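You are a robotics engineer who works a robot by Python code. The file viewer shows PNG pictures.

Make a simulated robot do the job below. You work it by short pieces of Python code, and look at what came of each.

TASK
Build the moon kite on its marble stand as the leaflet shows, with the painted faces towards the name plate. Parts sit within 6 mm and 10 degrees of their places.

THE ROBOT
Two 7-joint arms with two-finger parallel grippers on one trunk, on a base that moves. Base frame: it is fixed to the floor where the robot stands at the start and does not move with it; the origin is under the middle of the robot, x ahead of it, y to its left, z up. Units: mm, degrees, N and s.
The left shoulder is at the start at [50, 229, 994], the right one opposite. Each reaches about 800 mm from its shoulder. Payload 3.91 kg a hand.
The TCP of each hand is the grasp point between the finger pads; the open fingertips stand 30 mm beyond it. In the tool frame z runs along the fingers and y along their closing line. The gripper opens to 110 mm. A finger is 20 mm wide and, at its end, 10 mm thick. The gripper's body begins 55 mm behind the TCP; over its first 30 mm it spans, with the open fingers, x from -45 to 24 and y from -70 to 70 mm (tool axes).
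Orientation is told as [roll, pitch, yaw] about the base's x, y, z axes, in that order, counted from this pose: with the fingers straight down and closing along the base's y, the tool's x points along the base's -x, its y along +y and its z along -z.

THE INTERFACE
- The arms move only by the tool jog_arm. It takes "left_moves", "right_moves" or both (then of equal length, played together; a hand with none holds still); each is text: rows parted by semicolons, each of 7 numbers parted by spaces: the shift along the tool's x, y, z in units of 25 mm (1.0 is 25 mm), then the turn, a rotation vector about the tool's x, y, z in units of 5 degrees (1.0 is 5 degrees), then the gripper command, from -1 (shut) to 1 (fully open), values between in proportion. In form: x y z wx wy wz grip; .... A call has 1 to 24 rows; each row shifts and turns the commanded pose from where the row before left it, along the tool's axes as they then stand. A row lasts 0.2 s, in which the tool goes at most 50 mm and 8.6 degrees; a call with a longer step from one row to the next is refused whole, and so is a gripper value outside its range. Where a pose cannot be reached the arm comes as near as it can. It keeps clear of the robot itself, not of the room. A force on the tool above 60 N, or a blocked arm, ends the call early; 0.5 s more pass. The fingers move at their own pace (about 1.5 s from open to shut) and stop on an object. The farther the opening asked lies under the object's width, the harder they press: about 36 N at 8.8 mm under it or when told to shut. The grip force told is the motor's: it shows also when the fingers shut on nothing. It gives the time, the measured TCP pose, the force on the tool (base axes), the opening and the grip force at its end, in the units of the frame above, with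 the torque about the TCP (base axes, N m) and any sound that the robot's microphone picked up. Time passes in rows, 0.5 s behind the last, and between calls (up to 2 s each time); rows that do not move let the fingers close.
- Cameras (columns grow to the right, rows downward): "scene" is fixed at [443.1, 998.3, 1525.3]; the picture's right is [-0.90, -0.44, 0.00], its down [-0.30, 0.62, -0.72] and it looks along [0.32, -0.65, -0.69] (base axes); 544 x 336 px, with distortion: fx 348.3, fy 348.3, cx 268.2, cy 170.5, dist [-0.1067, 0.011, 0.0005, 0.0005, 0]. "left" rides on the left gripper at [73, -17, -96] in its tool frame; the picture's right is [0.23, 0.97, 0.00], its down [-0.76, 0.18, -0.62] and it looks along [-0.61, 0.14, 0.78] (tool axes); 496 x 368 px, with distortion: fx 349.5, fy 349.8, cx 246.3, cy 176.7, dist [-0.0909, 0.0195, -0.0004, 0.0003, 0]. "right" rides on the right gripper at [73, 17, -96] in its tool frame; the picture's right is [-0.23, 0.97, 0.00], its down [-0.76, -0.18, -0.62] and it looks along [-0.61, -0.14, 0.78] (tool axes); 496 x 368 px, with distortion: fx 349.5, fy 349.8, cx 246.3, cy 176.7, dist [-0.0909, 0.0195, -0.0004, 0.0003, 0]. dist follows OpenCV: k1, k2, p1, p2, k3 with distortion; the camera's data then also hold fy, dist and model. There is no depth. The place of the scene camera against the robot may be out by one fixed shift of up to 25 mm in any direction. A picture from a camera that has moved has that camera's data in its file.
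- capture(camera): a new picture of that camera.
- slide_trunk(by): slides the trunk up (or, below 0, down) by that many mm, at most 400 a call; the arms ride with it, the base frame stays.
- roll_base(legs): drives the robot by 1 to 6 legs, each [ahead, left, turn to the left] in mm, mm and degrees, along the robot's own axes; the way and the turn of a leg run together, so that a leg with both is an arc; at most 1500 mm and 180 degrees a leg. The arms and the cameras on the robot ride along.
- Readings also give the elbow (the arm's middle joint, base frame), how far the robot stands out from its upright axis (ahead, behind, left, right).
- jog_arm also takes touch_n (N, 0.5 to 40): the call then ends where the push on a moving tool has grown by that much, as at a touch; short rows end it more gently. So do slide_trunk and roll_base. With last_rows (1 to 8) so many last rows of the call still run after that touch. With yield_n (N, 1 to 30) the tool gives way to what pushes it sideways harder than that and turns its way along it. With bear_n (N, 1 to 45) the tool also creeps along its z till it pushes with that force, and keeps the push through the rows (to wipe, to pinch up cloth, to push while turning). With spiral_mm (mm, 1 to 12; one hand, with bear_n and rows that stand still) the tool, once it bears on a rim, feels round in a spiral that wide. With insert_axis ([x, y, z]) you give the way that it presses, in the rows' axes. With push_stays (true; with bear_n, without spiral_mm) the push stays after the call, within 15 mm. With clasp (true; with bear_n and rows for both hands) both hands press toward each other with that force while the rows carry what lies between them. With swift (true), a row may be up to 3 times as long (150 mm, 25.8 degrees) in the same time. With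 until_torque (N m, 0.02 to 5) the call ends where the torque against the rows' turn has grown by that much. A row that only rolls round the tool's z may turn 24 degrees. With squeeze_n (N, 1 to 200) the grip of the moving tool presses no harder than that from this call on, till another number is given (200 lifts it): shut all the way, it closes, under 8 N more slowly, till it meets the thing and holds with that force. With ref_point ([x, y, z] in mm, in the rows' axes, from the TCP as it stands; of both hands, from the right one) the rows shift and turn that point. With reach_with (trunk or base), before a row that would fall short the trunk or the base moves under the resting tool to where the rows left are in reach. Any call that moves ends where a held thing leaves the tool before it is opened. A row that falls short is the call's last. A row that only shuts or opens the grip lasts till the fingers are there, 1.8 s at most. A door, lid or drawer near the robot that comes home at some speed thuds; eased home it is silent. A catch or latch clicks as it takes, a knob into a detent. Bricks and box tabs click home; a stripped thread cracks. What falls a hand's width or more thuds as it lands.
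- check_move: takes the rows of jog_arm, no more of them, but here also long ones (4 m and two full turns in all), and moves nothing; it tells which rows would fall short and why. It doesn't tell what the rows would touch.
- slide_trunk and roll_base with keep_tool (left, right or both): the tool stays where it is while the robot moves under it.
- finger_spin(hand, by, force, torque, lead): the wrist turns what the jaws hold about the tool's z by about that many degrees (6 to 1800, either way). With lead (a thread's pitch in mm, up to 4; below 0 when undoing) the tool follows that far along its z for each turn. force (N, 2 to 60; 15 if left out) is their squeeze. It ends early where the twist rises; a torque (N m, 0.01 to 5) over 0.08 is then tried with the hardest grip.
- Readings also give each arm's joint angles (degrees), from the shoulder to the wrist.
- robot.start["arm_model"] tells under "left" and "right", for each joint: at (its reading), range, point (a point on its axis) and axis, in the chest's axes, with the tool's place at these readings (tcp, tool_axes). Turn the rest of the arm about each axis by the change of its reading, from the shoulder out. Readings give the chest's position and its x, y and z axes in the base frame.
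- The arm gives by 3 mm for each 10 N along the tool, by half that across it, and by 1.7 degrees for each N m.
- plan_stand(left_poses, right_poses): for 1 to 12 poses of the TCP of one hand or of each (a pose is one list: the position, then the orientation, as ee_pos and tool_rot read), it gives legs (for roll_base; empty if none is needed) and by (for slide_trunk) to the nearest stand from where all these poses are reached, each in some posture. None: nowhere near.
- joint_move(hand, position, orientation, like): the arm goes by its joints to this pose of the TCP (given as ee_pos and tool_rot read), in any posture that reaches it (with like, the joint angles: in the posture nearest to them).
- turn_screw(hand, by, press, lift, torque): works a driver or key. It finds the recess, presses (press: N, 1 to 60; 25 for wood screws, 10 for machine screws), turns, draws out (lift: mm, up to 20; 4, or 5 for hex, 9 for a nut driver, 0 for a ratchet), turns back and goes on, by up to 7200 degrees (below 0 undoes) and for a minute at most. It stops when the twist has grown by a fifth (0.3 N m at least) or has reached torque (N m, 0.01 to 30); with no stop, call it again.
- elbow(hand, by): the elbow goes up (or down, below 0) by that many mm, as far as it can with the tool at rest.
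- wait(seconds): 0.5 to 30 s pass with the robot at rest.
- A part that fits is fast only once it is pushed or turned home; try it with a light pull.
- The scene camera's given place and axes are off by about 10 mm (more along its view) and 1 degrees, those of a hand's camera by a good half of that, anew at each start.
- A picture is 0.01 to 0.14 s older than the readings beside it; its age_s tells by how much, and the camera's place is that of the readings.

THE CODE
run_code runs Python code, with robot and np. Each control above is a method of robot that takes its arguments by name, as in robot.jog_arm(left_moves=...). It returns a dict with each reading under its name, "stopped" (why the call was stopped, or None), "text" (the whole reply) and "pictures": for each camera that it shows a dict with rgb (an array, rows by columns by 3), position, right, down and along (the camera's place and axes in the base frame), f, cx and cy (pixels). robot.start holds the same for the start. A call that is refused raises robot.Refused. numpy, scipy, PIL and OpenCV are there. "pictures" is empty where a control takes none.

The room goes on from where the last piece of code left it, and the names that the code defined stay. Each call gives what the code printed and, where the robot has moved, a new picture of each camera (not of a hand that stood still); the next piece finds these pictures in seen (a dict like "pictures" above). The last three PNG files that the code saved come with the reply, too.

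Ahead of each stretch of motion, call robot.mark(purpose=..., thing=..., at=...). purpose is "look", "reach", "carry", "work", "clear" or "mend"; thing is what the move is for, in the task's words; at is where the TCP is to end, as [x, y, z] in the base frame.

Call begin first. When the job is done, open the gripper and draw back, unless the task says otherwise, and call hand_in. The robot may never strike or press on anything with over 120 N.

Request:
begin()

```text
The code runs in /workdir/runs/start0.
time_s: 0.0
left_ee_pos: [471.7, 242.5, 989.5]
left_tool_rot: [0.0, -0.1, 0.0]
left_force: [-0.6, -0.5, 1.2]
left_torque: [-0.01, 0.01, 0.02]
left_finger_gap: 110.1
left_gripper_force: 0.1
left_joint angles: [102.1, 44.2, -73.1, 89.4, 99.3, -115.2, 48.6]
left_elbow: [280.3, 429.2, 1048.9]
right_ee_pos: [478.4, -126.5, 1032.9]
right_tool_rot: [0.1, 0.0, 0.0]
right_force: [0.6, 0.3, -0.1]
right_torque: [0.0, 0.02, 0.0]
right_finger_gap: 110.1
right_gripper_force: 0.1
right_joint angles: [108.6, 25.8, -75.0, 79.1, -76.5, 115.2, -121.3]
right_elbow: [321.3, -344.7, 1092.3]
trunk travel left (down, up): [-214.0, 289.0]
robot x, y, heading: [-3.2, 0.3, 0.1]
stands out: [524.0, 295.0, 501.0, 416.0]
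chest position: [0.0, 0.4, 993.3]
chest axes: [[1.0, 0.0, 0.0], [0.0, 1.0, 0.0], [0.0, 0.0, 1.0]]
at 0 s; pictures: scene, right, left
```

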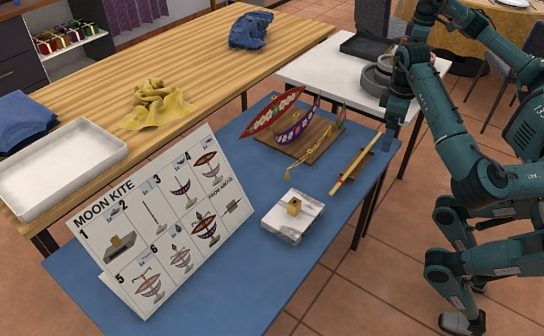

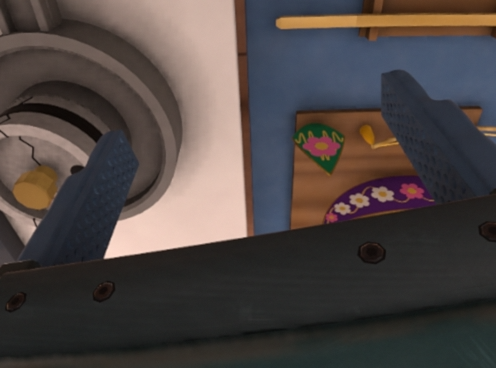

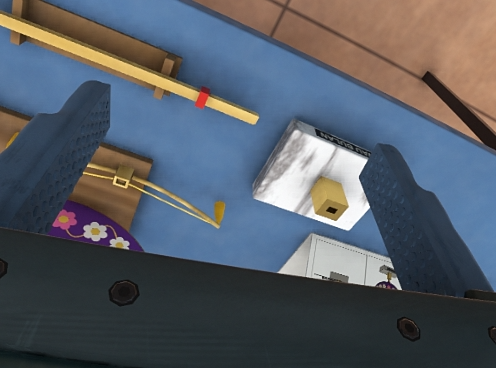

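```python
from PIL import Image
import cv2, pickle
S=robot.start
print(S.keys())
for k,v in S['pictures'].items():
    print(k,{a:(b if a!='rgb' else b.shape) for a,b in v.items()})
print(S['arm_model'])
def up(rgb,box=None,s=3,name='a.png'):
    im=Image.fromarray(rgb)
    if box: im=im.crop(box)
    im=im.resize((int(im.width*s),int(im.height*s)),Image.LANCZOS)
    im.save(name)
sc=S['pictures']['scene']['rgb']
up(sc,(55,110,265,330),6,'a.png')
up(sc,(225,70,405,260),6,'b.png')
```

```text
dict_keys(['stopped', 'text', 'time_s', 'left_ee_pos', 'left_tool_rot', 'left_force', 'left_torque', 'left_finger_gap', 'left_gripper_force', 'left_joint angles', 'left_elbow', 'right_ee_pos', 'right_tool_rot', 'right_force', 'right_torque', 'right_finger_gap', 'right_gripper_force', 'right_joint angles', 'right_elbow', 'trunk travel left (down, up)', 'robot x, y, heading', 'stands out', 'chest position', 'chest axes', 'pictures', 'arm_model'])
scene {'position': array([ 443.1,  998.3, 1525.3]), 'right': array([-0.8991, -0.4378,  0.    ]), 'down': array([-0.3028,  0.6219, -0.7221]), 'along': array([ 0.3162, -0.6493, -0.6917]), 'f': 348.3, 'cx': 268.2, 'cy': 170.5, 'fy': 348.3, 'dist': array([-0.1067,  0.011 ,  0.0005,  0.0005,  0.    ]), 'model': 'radial', 'age_s': 0.076, 'rgb': (336, 544, 3)}
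right {'position': array([ 405.3, -108.8, 1128.2]), 'right': array([0.2273, 0.9738, 0.0014]), 'down': array([ 0.7618, -0.1787,  0.6227]), 'along': array([ 0.6066, -0.1404, -0.7825]), 'f': 349.5, 'cx': 246.3, 'cy': 176.7, 'fy': 349.8, 'dist': array([-0.0909,  0.0195, -0.0004,  0.0003,  0.    ]), 'model': 'radial', 'age_s': 0.077, 'rgb': (368, 496, 3)}
left {'position': array([ 399.2,  225.5, 1085.8]), 'right': array([-2.260e-01,  9.742e-01,  4.000e-04]), 'down': array([0.7632, 0.1768, 0.6215]), 'along': array([ 0.6053,  0.1407, -0.7835]), 'f': 349.5, 'cx': 246.3, 'cy': 176.7, 'fy': 349.8, 'dist': array([-0.0909,  0.0195, -0.0004,  0.0003,  0.    ]), 'model': 'radial', 'age_s': 0.078, 'rgb': (368, 496, 3)}
{'left': {'at': [102.1, 44.22, -73.1, 89.41, 99.33, -115.17, 48.59], 'range': [[-66.0, 170.0], [-23.0, 147.0], [-147.0, 147.0], [2.0, 144.0], [-164.0, 164.0], [-115.0, 115.0], [-172.0, 172.0]], 'point': [[50.0, 164.6, 0.0], [50.0, 229.0, 0.0], [115.2, 293.9, 14.0], [279.1, 431.5, 55.0], [350.4, 380.4, 98.8], [472.6, 242.0, 185.6], [472.6, 242.0, 130.6]], 'axis': [[0.0, -1.0, 0.0], [-0.2096, 0.0, 0.9778], [-0.7007, -0.6974, -0.1502], [0.3987, -0.2083, -0.8931], [-0.5988, 0.6785, -0.4256], [-0.7501, -0.6614, 0.001], [0.0005, 0.0009, 1.0]], 'slides': [False, False, False, False, False, False, False], 'tcp': [472.5, 241.9, -4.4], 'tool_axes': [[-1.0, 0.0001, 0.0005], [0.0001, 1.0, -0.0009], [-0.0005, -0.0009, -1.0]]}, 'right': {'at': [108.63, 25.77, -75.02, 79.14, -76.49, 115.16, -121.34], 'range': [[-66.0, 170.0], [-23.0, 147.0], [-147.0, 147.0], [2.0, 144.0], [-164.0, 164.0], [-115.0, 115.0], [-172.0, 172.0]], 'point': [[50.0, -164.6, 0.0], [50.0, -229.0, 0.0], [129.4, -269.4, 26.8], [320.9, -346.4, 96.8], [381.6, -284.0, 141.9], [477.6, -126.5, 228.9], [477.6, -126.4, 173.9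]], 'axis': [[0.0, -1.0, 0.0], [0.3194, 0.0, -0.9476], [0.8534, -0.4348, 0.2876], [-0.415, -0.2327, 0.8795], [0.4706, 0.7725, 0.4264], [-0.8541, 0.5201, 0.0002], [0.0005, 0.0013, -1.0]], 'slides': [False, False, False, False, False, False, False], 'tcp': [477.7, -126.2, 38.9], 'tool_axes': [[-1.0, 0.0, -0.0005], [0.0, 1.0, 0.0013], [0.0005, 0.0013, -1.0]]}}
at 0 s; pictures: a.png, b.png
```

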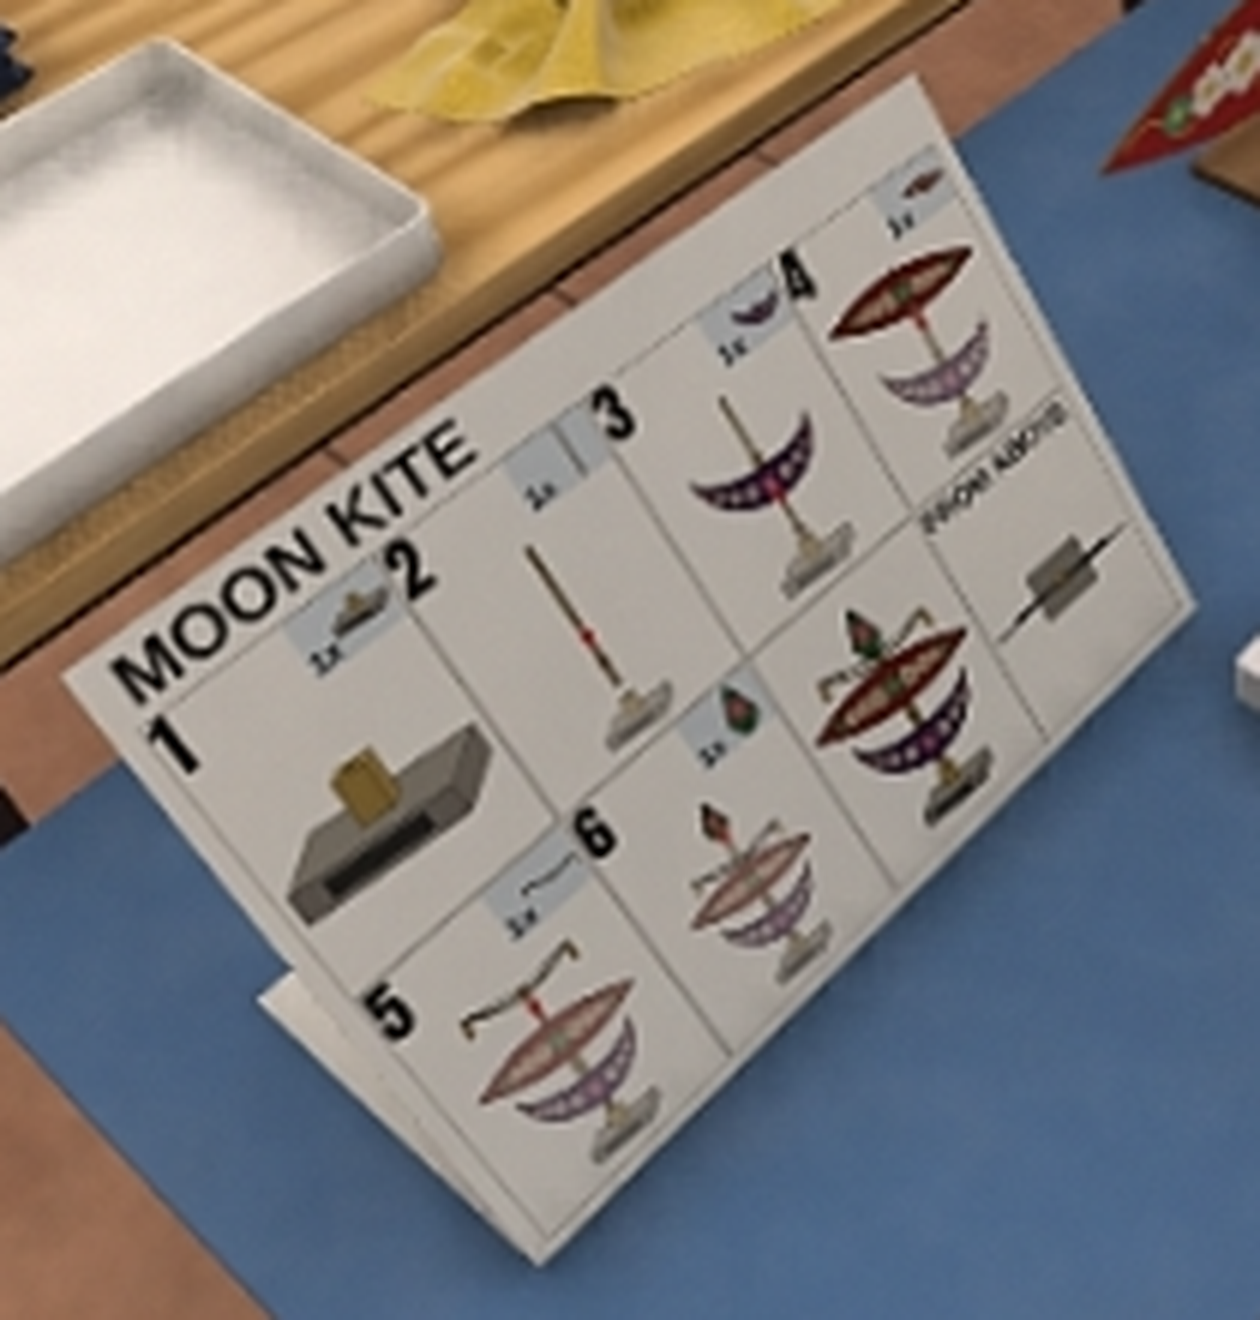

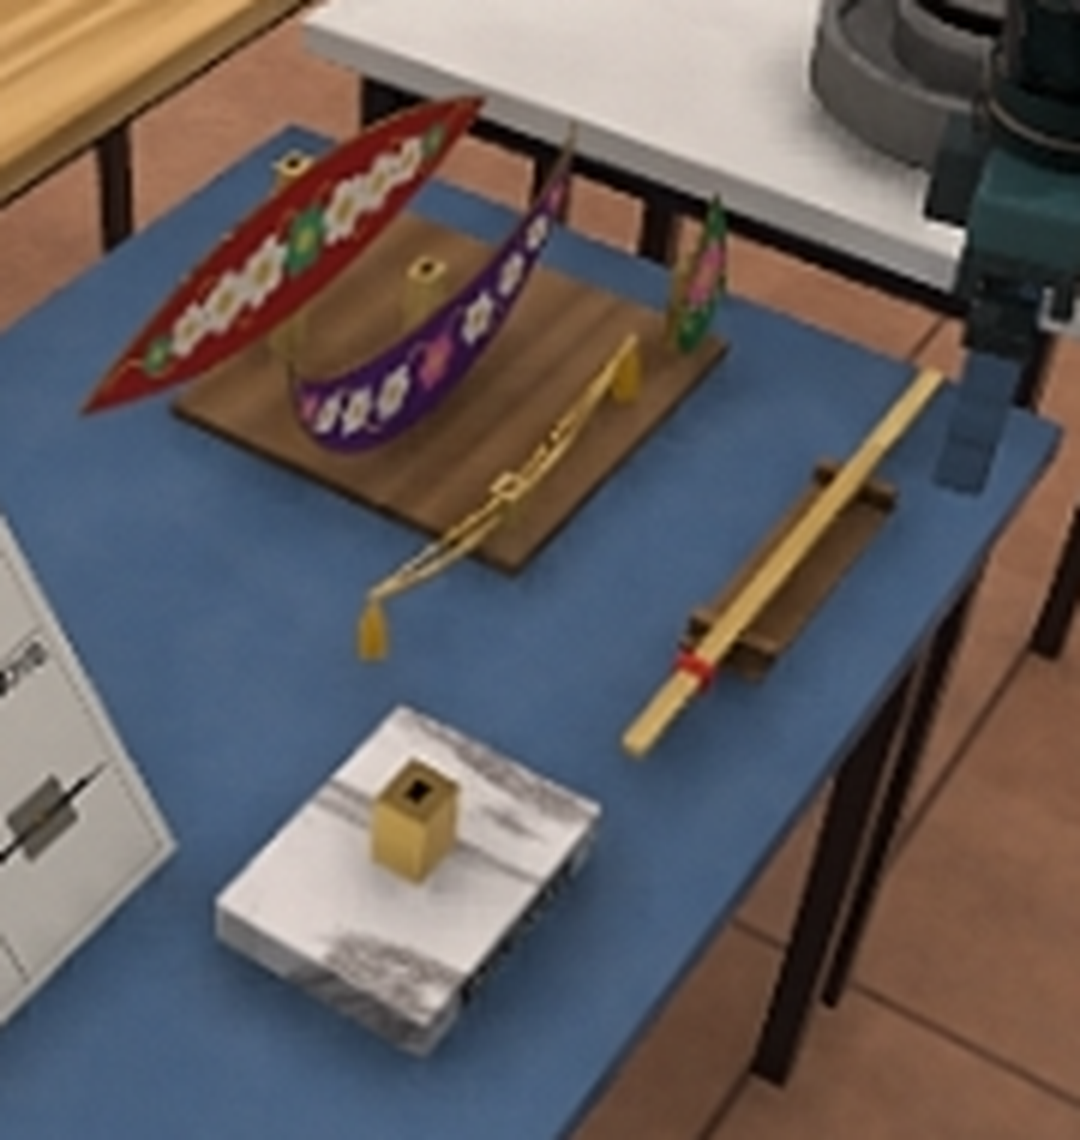

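```python
P0=S['pictures']
up(P0['left']['rgb'],None,3,'a.png')
up(P0['right']['rgb'],(250,0,496,240),5,'b.png')
src=np.float32([[62/6+55,675/6+110],[915/6+55,72/6+110],[1196/6+55,603/6+110],[540/6+55,1268/6+110]])-0.5
dst=np.float32([[0,0],[1500,0],[1500,950],[0,950]])
H=cv2.getPerspectiveTransform(src,dst)
ims=[robot.capture(camera='scene')['pictures']['scene']['rgb'].astype(float) for i in range(6)]
print([np.abs(i-ims[0]).mean() for i in ims])
scm=np.mean(ims,0).astype(np.uint8)
Image.fromarray(cv2.warpPerspective(scm,H,(1500,950),flags=cv2.INTER_LANCZOS4)).save('c.png')
```

```text
[np.float64(0.0), np.float64(0.8293377246732027), np.float64(0.8283383665966386), np.float64(0.8278168038048552), np.float64(0.829076943277311), np.float64(0.8271019345238095)]
at 0 s; pictures: a.png, b.png, c.png
```

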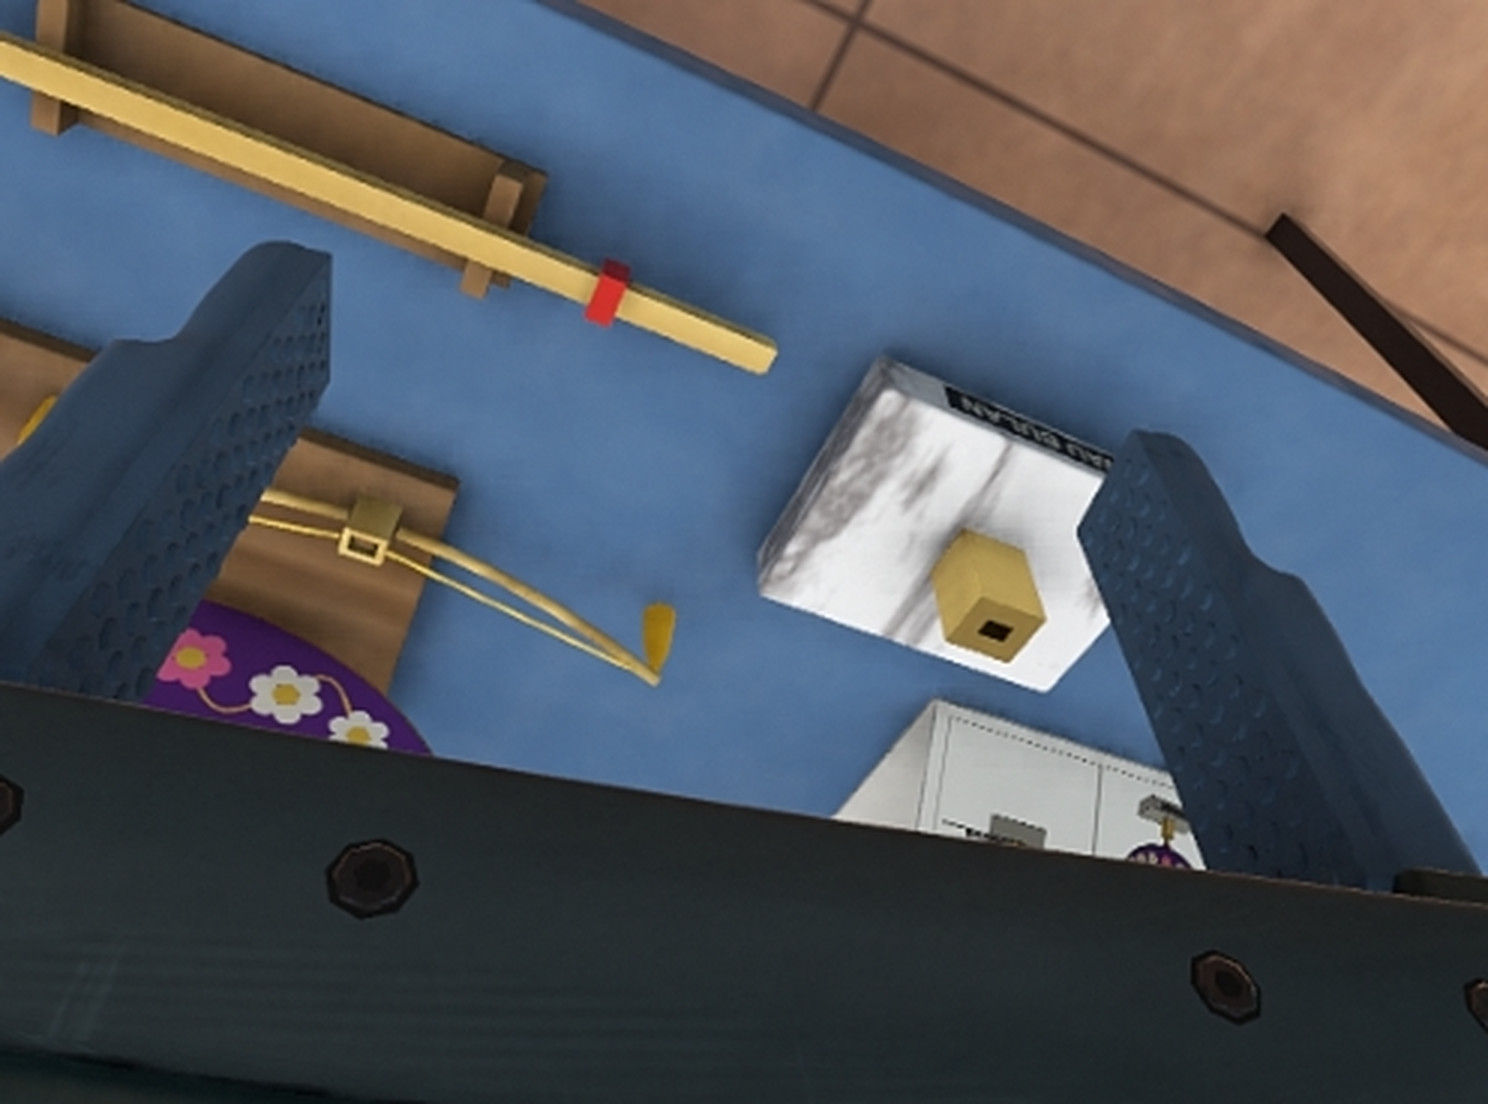

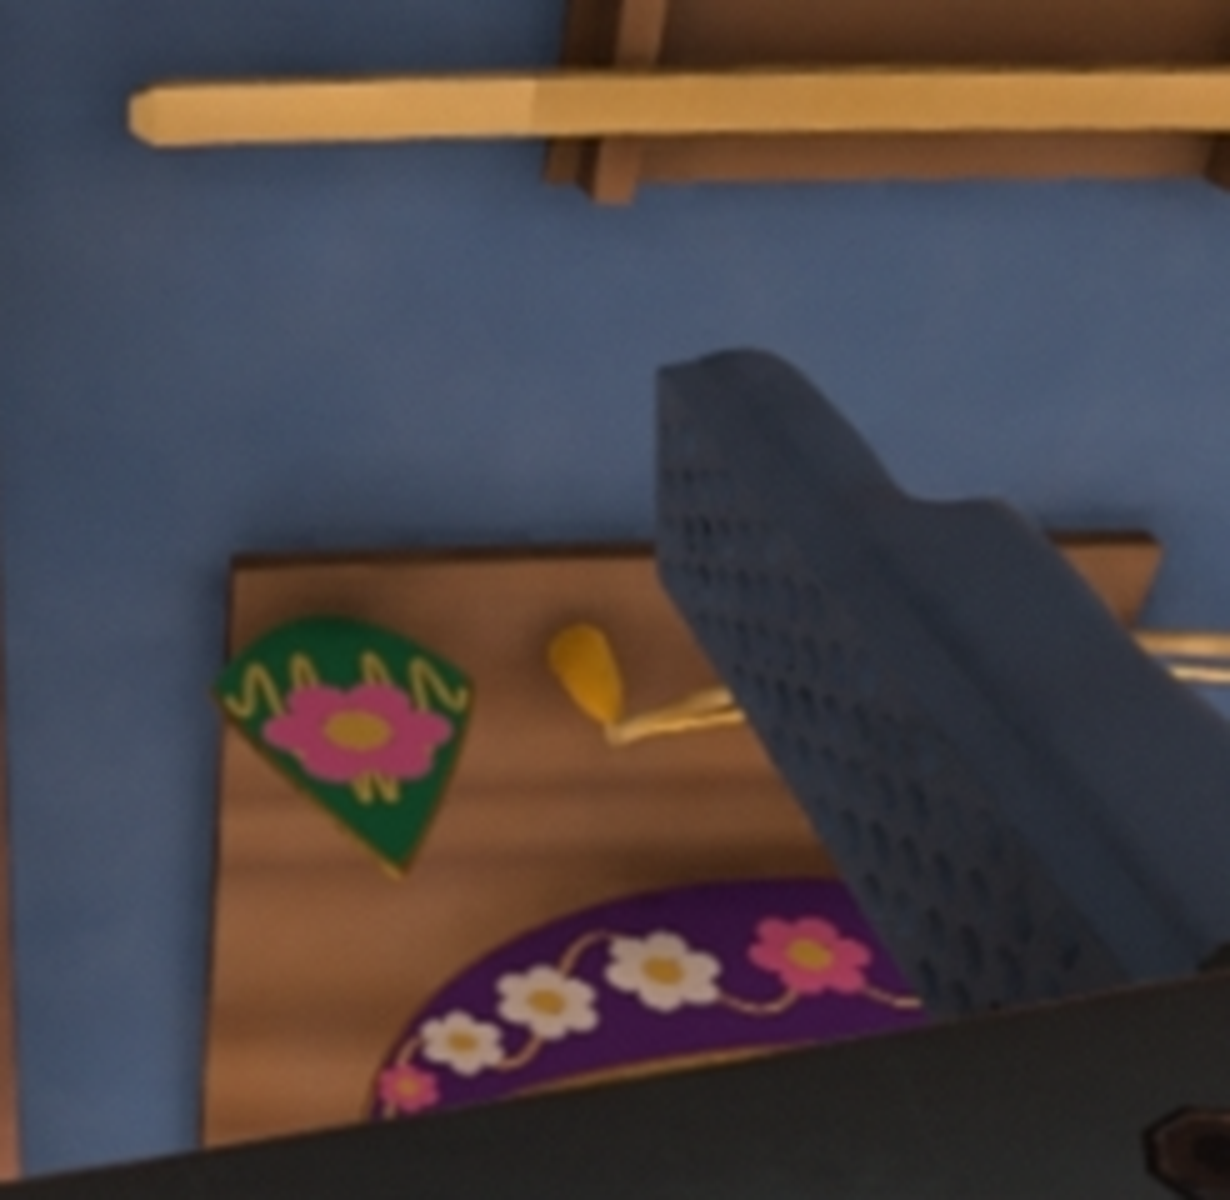

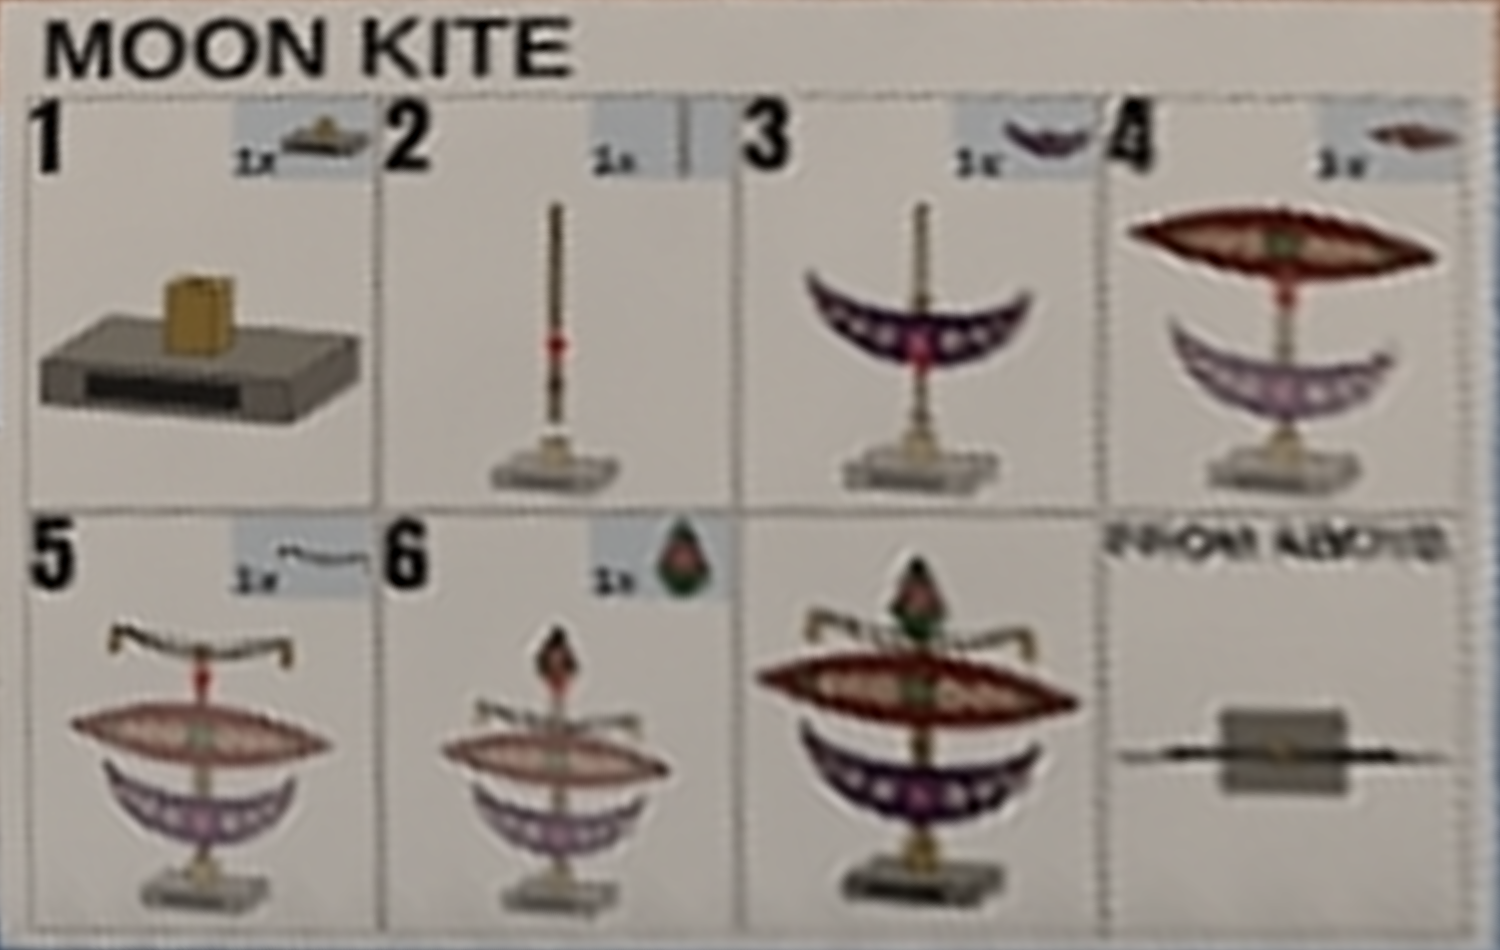

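```python
from scipy.spatial.transform import Rotation as Rot
from scipy.optimize import least_squares
from PIL import ImageDraw
np.set_printoptions(precision=2,suppress=True,linewidth=150)
def Kof(c): return np.array([[c['f'],0,c['cx']],[0,c['fy'],c['cy']],[0,0,1.]])
def Rof(c): return np.array([c['right'],c['down'],c['along']]).T
def ray(c,uv):
    p=cv2.undistortPointsIter(np.array([[uv]],float),Kof(c),np.array(c['dist']),None,None,(cv2.TERM_CRITERIA_COUNT,40,0))[0,0]
    d=Rof(c)@np.array([p[0],p[1],1]); return np.array(c['position'],float),d/np.linalg.norm(d)
def proj(c,X):
    X=np.atleast_2d(np.array(X,float)); q=(X-c['position'])@Rof(c)
    x=q[:,0]/q[:,2]; y=q[:,1]/q[:,2]; k1,k2,p1,p2,k3=c['dist']; r2=x*x+y*y
    f=1+k1*r2+k2*r2*r2
    xd=x*f+2*p1*x*y+p2*(r2+2*x*x); yd=y*f+p1*(r2+2*y*y)+2*p2*x*y
    return np.stack([c['f']*xd+c['cx'],c['fy']*yd+c['cy']],1)
def tri(obs):
    A=np.zeros((3,3));b=np.zeros(3);rs=[ray(c,uv) for c,uv in obs]
    for o,d in rs:
        M=np.eye(3)-np.outer(d,d);A+=M;b+=M@o
    X=np.linalg.solve(A,b)
    return X,np.array([np.linalg.norm(np.cross(X-o,d)) for o,d in rs])
def onz(c,uv,z):
    o,d=ray(c,uv);return o+d*(z-o[2])/d[2]
def U(p,box=(0,0),s=1): return ((p[0]+.5)/s-.5+box[0],(p[1]+.5)/s-.5+box[1])
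sC,lC,rC=P0['scene'],P0['left'],P0['right']
s_=lambda *p:(sC,U(p,(225,70),6)); l_=lambda *p:(lC,U(p,(0,0),3)); r_=lambda *p:(rC,U(p,(250,0),5))
pts={'hole':[s_(418,791),l_(994,630)],
'marble FR top':[s_(601,806),l_(888,388)],
'marble BR top':[s_(402,705),l_(760,594)],
'marble BL top':[s_(216,903),l_(1047,691)],
'collar':[s_(694,664),l_(606,300)],
'spine low':[s_(634,745),l_(769,360)],
'spine top':[s_(933,372),r_(130,118)],
'bow sleeve':[s_(507,487),l_(362,546)],
'bow L':[s_(373,598),l_(657,682)],
'bow R':[s_(633,338),r_(615,738)],
'board FL':[s_(513,568),l_(456,492),r_(1160,547)],
'board FR':[s_(727,343),r_(232,572)],
'head tip':[s_(718,195),r_(398,878)],
'pink':[s_(433,364),l_(190,657),r_(808,955)],
}
for k,o in pts.items(): print(k,*tri(o))
```

```text
hole [657.89 387.99 787.58] [1.95 1.95]
marble FR top [584.54 324.37 747.26] [2.35 2.35]
marble BR top [699.73 302.63 743.84] [3.38 3.38]
marble BL top [730.93 454.84 739.97] [1.47 1.47]
collar [571.27 215.95 752.23] [3.34 3.34]
spine low [583.24 278.23 746.81] [2.19 2.19]
spine top [ 512.96 -101.21  745.79] [4.48 4.48]
bow sleeve [708.45 130.26 751.54] [6.3 6.3]
bow L [734.35 264.62 772.73] [3.25 3.25]
bow R [680.73 -10.68 771.97] [7.32 7.32]
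board FL [690.74 159.17 717.54] [8.14 6.22 7.24]
board FR [639.64 -96.16 725.44] [7.39 7.39]
head tip [657.2  -76.27 840.62] [8.64 8.64]
pink [785.42  51.67 754.87] [10.09  3.77  8.19]
at 0 s; pictures: none, as the robot has not moved
```

```python
def avg(cam,n=6):
    ps=[robot.capture(camera=cam)['pictures'][cam] for i in range(n)]
    c=dict(ps[0]); c['rgb']=np.clip(np.mean([p['rgb'].astype(float) for p in ps],0)+.5,0,255).astype(np.uint8); return c
def zoom(c,box,s,name='a.png',pts=None,gamma=1.0,lines=None,step=10):
    rgb=c['rgb'] if isinstance(c,dict) else c
    if gamma!=1: rgb=(255*(rgb/255.)**gamma).astype(np.uint8)
    im=Image.fromarray(rgb).crop(box); im=im.resize((int(im.width*s),int(im.height*s)),Image.BICUBIC)
    d=ImageDraw.Draw(im)
    f=lambda p:((p[0]-box[0]+.5)*s-.5,(p[1]-box[1]+.5)*s-.5)
    for x in range((box[0]//step+1)*step,box[2],step):
        X=f((x,0))[0]; d.line([(X,0),(X,8)],fill='white'); d.text((X+2,8),str(x),fill='white')
    for y in range((box[1]//step+1)*step,box[3],step):
        Y=f((0,y))[1]; d.line([(0,Y),(8,Y)],fill='white'); d.text((10,Y-5),str(y),fill='white')
    if pts is not None:
        for p in pts:
            X,Y=f(p); d.line([(X-5,Y),(X+5,Y)],fill='cyan'); d.line([(X,Y-5),(X,Y+5)],fill='cyan')
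    if lines is not None:
        for l in lines: d.line([f(p) for p in l],fill='cyan')
    if name: im.save(name)
    return im
sC=avg('scene',12); lC=avg('left'); rC=avg('right')
zoom(sC,(232,78,352,188),11,'a.png',gamma=0.8)
zoom(sC,(252,120,408,252),9,'b.png',gamma=0.8)
zoom(sC,(300,0,544,336),4,'c.png',gamma=0.7,step=20)
```

```text
at 0 s; pictures: a.png, b.png, c.png
```

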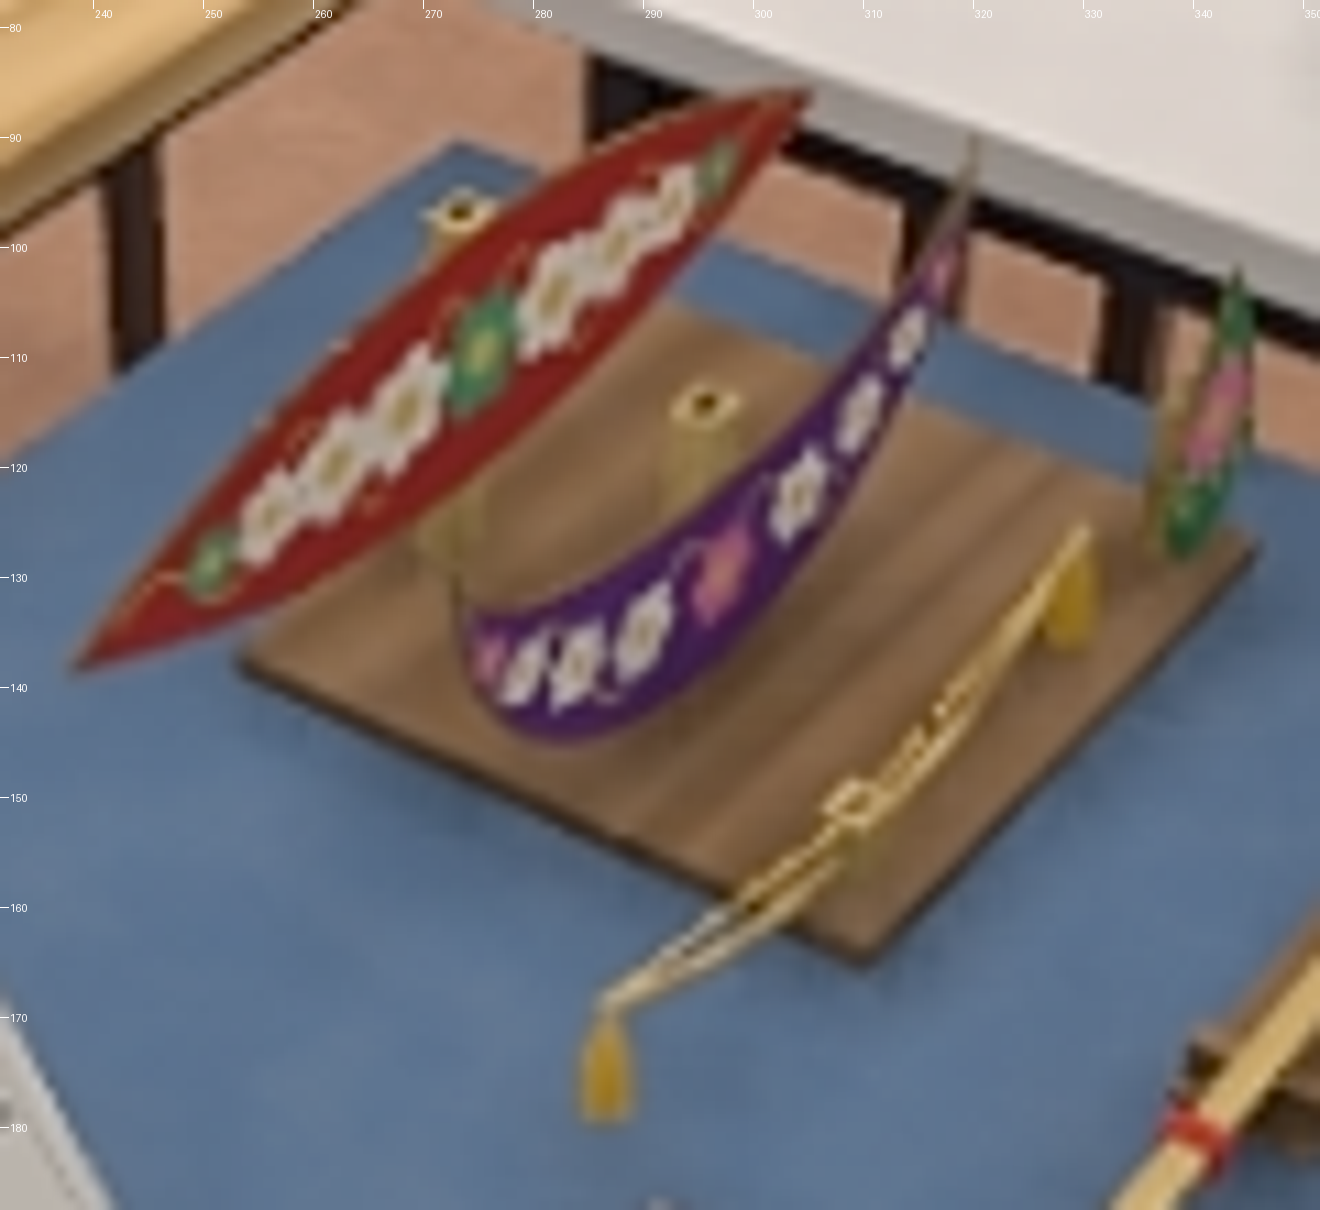

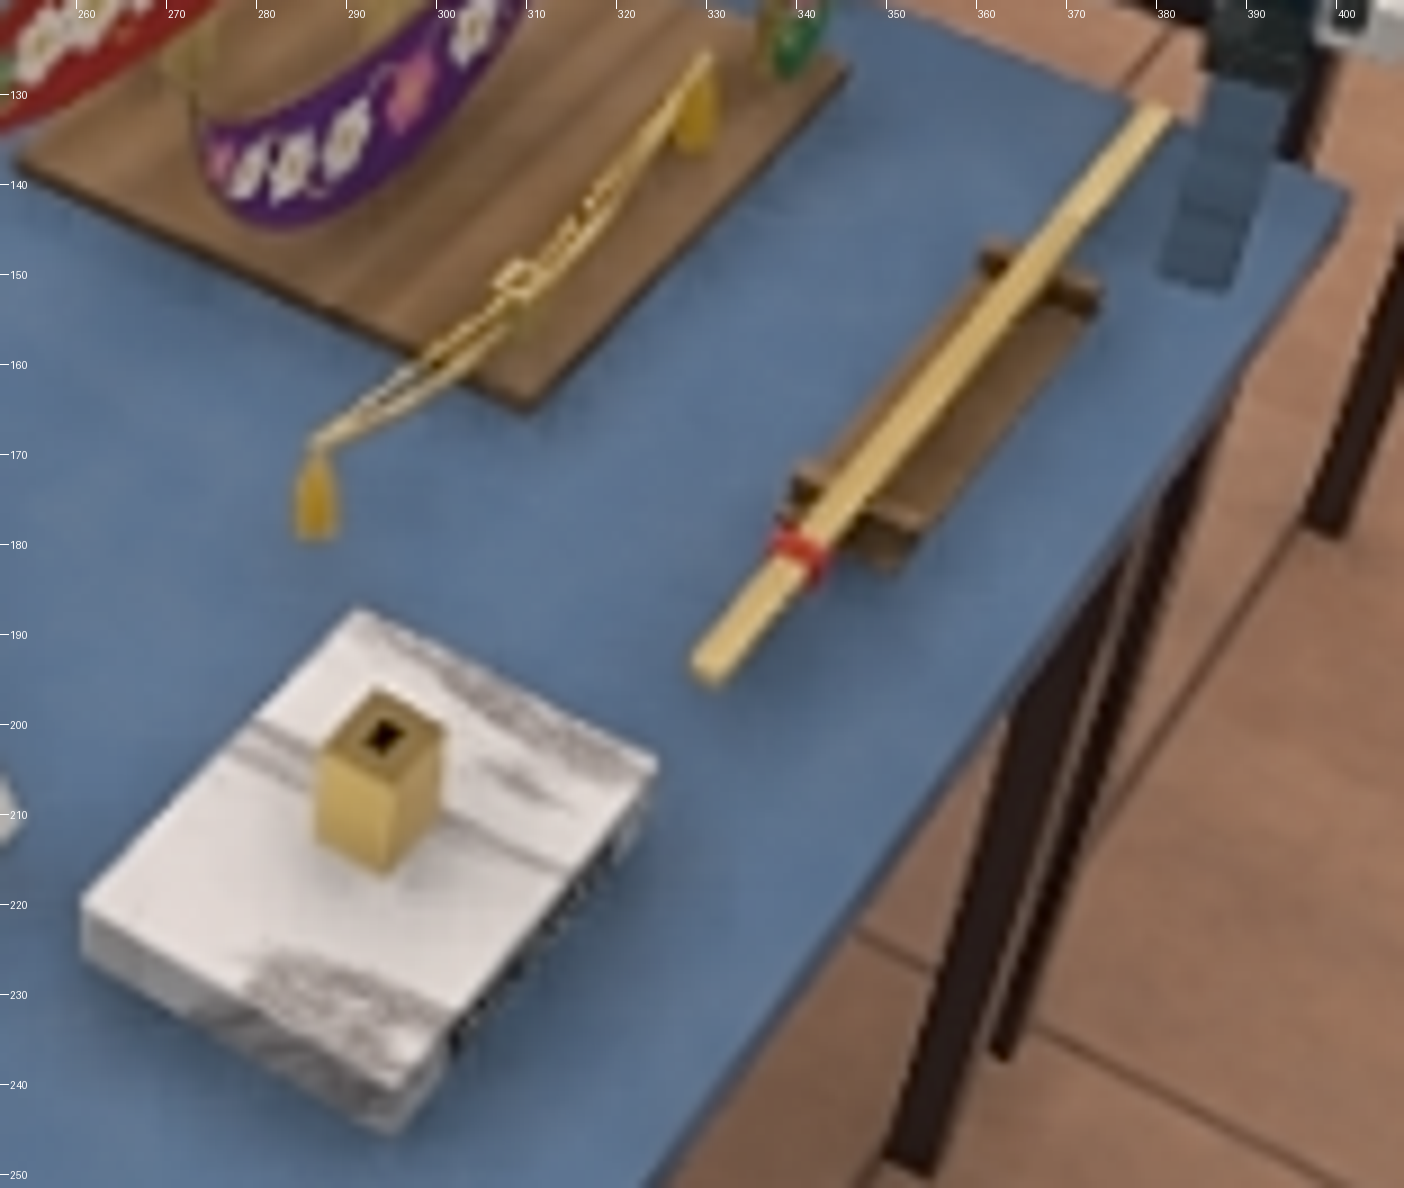

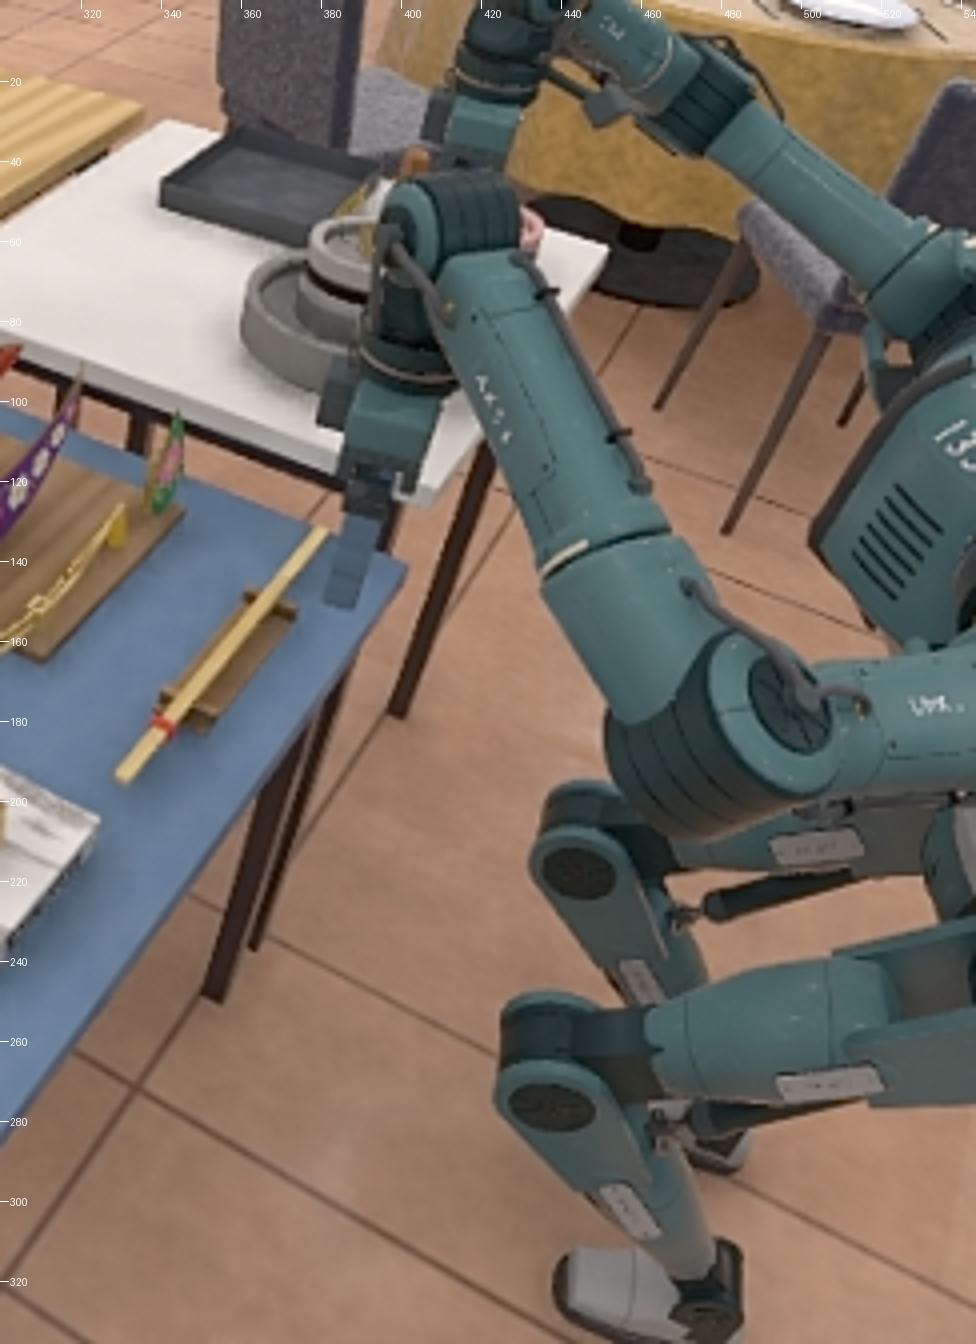

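```python
R0=np.diag([-1.,1,-1])
def rpy2R(r): return Rot.from_euler('xyz',r,degrees=True).as_matrix()@R0
def R2rpy(R): return Rot.from_matrix(R@R0.T).as_euler('xyz',degrees=True)
def orth(M):
    u,s,v=np.linalg.svd(M);return u@v
F={'s0':('scene',sC),'l0':('left',lC),'r0':('right',rC)}
CAL={k:np.zeros(6) for k in('scene','left','right')}
def cor(c,p):
    R=orth(Rof(c)); d=dict(c); d['position']=np.array(c['position'])+R@p[:3]
    R2=R@Rot.from_rotvec(np.radians(p[3:6])).as_matrix()
    d['right'],d['down'],d['along']=R2.T; return d
def C(n): return cor(F[n][1],CAL[F[n][0]])
A_=lambda *p:U(p,(232,78),11); B_=lambda *p:U(p,(252,120),9); L_=lambda *p:U(p,(0,0),3); R_=lambda *p:U(p,(250,0),5)
OBS={}
def ob(n,**k): OBS.setdefault(n,{}).update(k)
ob('mFR',s0=B_(659,763),l0=L_(888,388)); ob('mBR',s0=B_(358,606),l0=L_(760,594)); ob('mBL',s0=B_(79,903),l0=L_(1047,691)); ob('mFL',s0=B_(393,1090))
ob('kBR',s0=B_(378,688),l0=L_(948,641)); ob('kBL',s0=B_(317,755),l0=L_(1011,663)); ob('kFL',s0=B_(385,792),l0=L_(1047,620)); ob('kFR',s0=B_(446,724),l0=L_(982,598))
ob('bowS',s0=A_(850,803),l0=L_(362,546)); ob('bowL',s0=A_(604,1000),l0=L_(657,682)); ob('bowR',s0=A_(1082,530),r0=R_(615,738))
ob('bFL',s0=A_(863,953),l0=L_(456,492),r0=R_(1160,547)); ob('bFR',s0=A_(1259,540),r0=R_(232,572)); ob('bBL',s0=A_(235,657))
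ob('headtip',s0=A_(1238,268),r0=R_(398,878)); ob('pink',s0=A_(720,577),l0=L_(190,657),r0=R_(808,955))
ob('wL1',s0=A_(643,630),l0=L_(286,695)); ob('wL2',s0=A_(577,665),l0=L_(358,735)); ob('wR1',s0=A_(798,493),r0=R_(662,970)); ob('wR2',s0=A_(858,415),r0=R_(546,1001))
ob('headfl',s0=A_(1217,413),r0=R_(357,733))
def BA(extra=None,verbose=True):
    names=[n for n in OBS if len(OBS[n])>=2 or n in X0]
    for n in names:
        if n not in X0: X0[n]=tri([(C(f),uv) for f,uv in OBS[n].items()])[0]
    cams=list(CAL)
    def un(v): return {c:v[6*i:6*i+6] for i,c in enumerate(cams)},{n:v[18+3*i:21+3*i] for i,n in enumerate(names)}
    def res(v):
        cal,X=un(v); r=[]
        for f,(cn,c) in F.items():
            ns=[n for n in names if f in OBS[n]]
            if ns: r+=list(((proj(cor(c,cal[cn]),[X[n] for n in ns])-[OBS[n][f] for n in ns])/0.35).ravel())
        r+=list(cal['scene']/[10,10,14,.6,.6,.6])
        for c in('left','right'): r+=list(cal[c]/[3,3,4,.35,.35,.35])
        if extra: r+=list(extra(cal,X))
        return np.array(r)
    v=np.concatenate([CAL[c] for c in cams]+[X0[n] for n in names])
    s=least_squares(res,v,loss='soft_l1',f_scale=2)
    cal,X=un(s.x); CAL.update(cal); X0.update(X)
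    sd=np.sqrt(np.diag(np.linalg.pinv(s.jac.T@s.jac))); sc_,sX=un(sd)
    if verbose:
        print('cost',s.cost)
        for c in cams: print(c,cal[c],sc_[c])
        for n in names: print(n,X[n],sX[n],{f:round(float(np.linalg.norm(proj(C(f),X[n])[0]-uv)),1) for f,uv in OBS[n].items()})
X0={'mFL':onz(sC,OBS['mFL']['s0'],742),'bBL':onz(sC,OBS['bBL']['s0'],720)}
def rect(X,a,b,c,d,w=.2):
    r=list((X[a]+X[c]-X[b]-X[d])/w)+[(X[a][2]-X[b][2])/w,(X[a][2]-X[d][2])/w]
    u=X[b]-X[a];v=X[d]-X[a]; r.append(u@v/np.linalg.norm(u)/w); return r
def ex(cal,X):
    r=rect(X,'mFR','mBR','mBL','mFL')+rect(X,'kFR','kBR','kBL','kFL')
    r+=[(X['bFL'][2]-X['bFR'][2])/.2,(X['bFL'][2]-X['bBL'][2])/.2,(X['bowL'][2]-X['bowR'][2])/1]
    u=X['bFR']-X['bFL'];v=X['bBL']-X['bFL'];r.append(u@v/np.linalg.norm(u)/.2)
    r+=[(X['wL1'][2]-X['wR1'][2])/.3,(X['wL2'][2]-X['wR2'][2])/.3]
    return r
BA(ex)
```

```text
cost 10.326555670936727
scene [-7.88  6.07 10.98 -0.51  0.2   0.39] [ 7.15  6.17 11.08  0.27  0.32  0.27]
left [-0.38 -1.92  1.36  0.13  0.24 -0.33] [2.66 2.69 3.25 0.27 0.28 0.25]
right [ 0.33  1.74 -3.43 -0.21  0.07  0.28] [2.82 2.73 3.49 0.3  0.32 0.25]
mFR [588.91 330.15 728.01] [3.68 3.63 5.55] {'s0': 0.1, 'l0': 0.0}
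mBR [704.9  307.73 728.01] [4.64 3.6  5.55] {'s0': 0.2, 'l0': 0.0}
mBL [734.79 462.45 727.98] [4.95 5.1  5.55] {'s0': 0.0, 'l0': 0.1}
mFL [618.81 484.87 728.  ] [4.02 5.18 5.55] {'s0': 0.1}
kBR [672.18 378.49 774.18] [4.31 4.11 5.06] {'s0': 0.5, 'l0': 0.2}
kBL [678.19 409.53 774.08] [4.37 4.43 5.06] {'s0': 0.5, 'l0': 0.2}
kFL [652.48 414.47 774.06] [4.16 4.45 5.06] {'s0': 0.4, 'l0': 0.3}
kFR [646.51 383.43 774.15] [4.09 4.12 5.06] {'s0': 0.3, 'l0': 0.2}
bowS [714.59 131.02 732.89] [4.96 2.99 5.94] {'s0': 0.4, 'l0': 0.1}
bowL [740.   268.69 758.77] [5.   3.39 5.39] {'s0': 0.1, 'l0': 0.1}
bowR [687.24  -4.18 758.38] [4.61 2.97 5.43] {'s0': 0.3, 'r0': 0.1}
bFL [695.85 165.43 706.86] [4.7  2.97 6.08] {'s0': 0.2, 'l0': 0.1, 'r0': 0.1}
bFR [645.69 -93.03 706.86] [4.44 3.54 6.09] {'s0': 0.2, 'r0': 0.1}
bBL [936.99 118.63 706.85] [7.44 3.43 6.09] {'s0': 0.1}
headtip [664.02 -71.88 825.4 ] [4.48 3.12 4.88] {'s0': 0.0, 'r0': 0.0}
pink [789.06  55.8  747.11] [5.56 3.11 5.66] {'s0': 0.4, 'l0': 0.2, 'r0': 0.1}
wL1 [798.44 101.26 751.93] [5.73 3.16 5.66] {'s0': 0.2, 'l0': 0.0}
wL2 [805.6  137.99 762.42] [5.75 3.11 5.52] {'s0': 0.1, 'l0': 0.0}
wR1 [779.87  10.79 751.91] [5.58 3.15 5.66] {'s0': 0.2, 'r0': 0.1}
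wR2 [773.5  -25.93 762.4 ] [5.54 3.26 5.52] {'s0': 0.1, 'r0': 0.0}
headfl [662.81 -71.24 768.74] [4.54 3.24 5.52] {'s0': 0.0, 'r0': 0.0}
at 0 s; pictures: none, as the robot has not moved
```

```python
YAW=-10.95
ef=np.array([np.cos(np.radians(YAW)),np.sin(np.radians(YAW)),0]); el=np.array([-ef[1],ef[0],0]); ez=np.array([0,0,1.])
T=np.array([ef,el,ez])
def onplane(c,uv,p,n):
    o,d=ray(c,uv); return o+d*((p-o)@n)/(d@n)
s=C('s0');l=C('l0');r=C('r0')
for n in X0: print(n,T@X0[n])
pk=X0['pink']
print('cres sleeve top',T@onplane(s,A_(704,402),pk,el), 'cres top mid',T@onplane(s,A_(718,490),pk,ef),'bottom',T@onplane(s,A_(718,670),pk,ef),'tipR',T@onplane(s,A_(977,135),pk,ef),'tipL',T@onplane(s,A_(452,555),pk,ef))
wb=onz(s,A_(450,553),707); print('wing sleeve base',T@wb)
wt=onplane(s,A_(460,211),wb,ef); print('wing sleeve top',T@wt)
for n,p in dict(tipL=(70,670),tipR=(812,92),mid=(482,350),top=(484,215),bot=(480,485)).items(): print(n,T@onplane(s,A_(*p),wb-10*ef,ef))
print('table',[T@onz(s,p,700) for p in (B_(1352,195),B_(650,1180),A_(460,140))])
print('table edge l',T@onz(l,L_(1000,200),700))
for z in (725,730,735):
    print(z,'spine low',T@onz(l,L_(769,360),z),T@onz(s,B_(708,668),z),'top',T@onz(r,R_(130,118),z),T@onz(s,B_(1158,107),z),'collar',T@onz(l,L_(606,300),z+3),T@onz(s,B_(800,545),z+3))
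print('leaflet',T@onz(s,U((1196,603),(55,110),6),700),T@onz(s,U((540,1268),(55,110),6),700),T@onz(l,L_(933,699),700))
zoom(l,(0,0,270,140),5,'a.png'); zoom(r,(266,0,496,60),6,'b.png'); zoom(l,(90,150,360,240),5,'c.png')
```

```text
mFL [515.44 593.59 728.  ]
bBL [897.39 294.46 706.85]
mFR [515.47 436.01 728.01]
mBR [633.61 436.03 728.01]
mBL [633.57 593.61 727.98]
kBR [588.05 499.28 774.18]
kBL [588.05 530.9  774.08]
kFL [561.87 530.86 774.06]
kFR [561.9  499.25 774.15]
bowS [676.69 264.38 732.89]
bowL [675.48 404.36 758.77]
bowR [675.52 126.44 758.38]
bFL [651.76 294.6  706.86]
bFR [651.6   31.31 706.86]
headtip [665.59  55.56 825.4 ]
pink [764.09 204.67 747.11]
wL1 [764.67 251.08 751.93]
wL2 [764.72 288.5  762.42]
wR1 [763.62 158.74 751.91]
wR2 [764.35 121.47 762.4 ]
headfl [664.28  55.96 768.74]
cres sleeve top [775.14 204.67 810.11] cres top mid [764.09 211.03 784.3 ] bottom [764.09 203.33 705.54] tipR [764.09  57.95 840.33] tipL [764.09 356.09 847.27]
wing sleeve base [872.75 206.07 707.  ]
wing sleeve top [872.75 201.93 842.65]
tipL [862.75 412.91 795.  ]
tipR [862.75  -2.38 793.22]
mid [862.75 202.74 793.31]
top [862.75 202.66 845.26]
bot [862.75 202.83 738.41]
table [array([444.43, -23.64, 700.  ]), array([444.01, 558.28, 700.  ]), array([1035.3 ,  -24.62,  700.  ])]
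table edge l [439.01 445.51 700.  ]
725 spine low [525.06 389.13 725.  ] [524.2  386.92 725.  ] top [525.66   1.09 725.  ] [525.37   3.9  725.  ] collar [525.67 322.65 728.  ] [525.48 319.58 728.  ]
730 spine low [522.6  387.84 730.  ] [522.49 391.23 730.  ] top [524.34   0.71 730.  ] [523.65  10.64 730.  ] collar [523.18 322.28 733.  ] [523.76 324.33 733.  ]
735 spine low [520.14 386.55 735.  ] [520.77 395.53 735.  ] top [523.01   0.34 735.  ] [521.93  17.37 735.  ] collar [520.69 321.91 738.  ] [522.03 329.08 738.  ]
leaflet [685.14 558.83 700.  ] [684.   982.57 700.  ] [686.09 563.73 700.  ]
at 0 s; pictures: a.png, b.png, c.png
```

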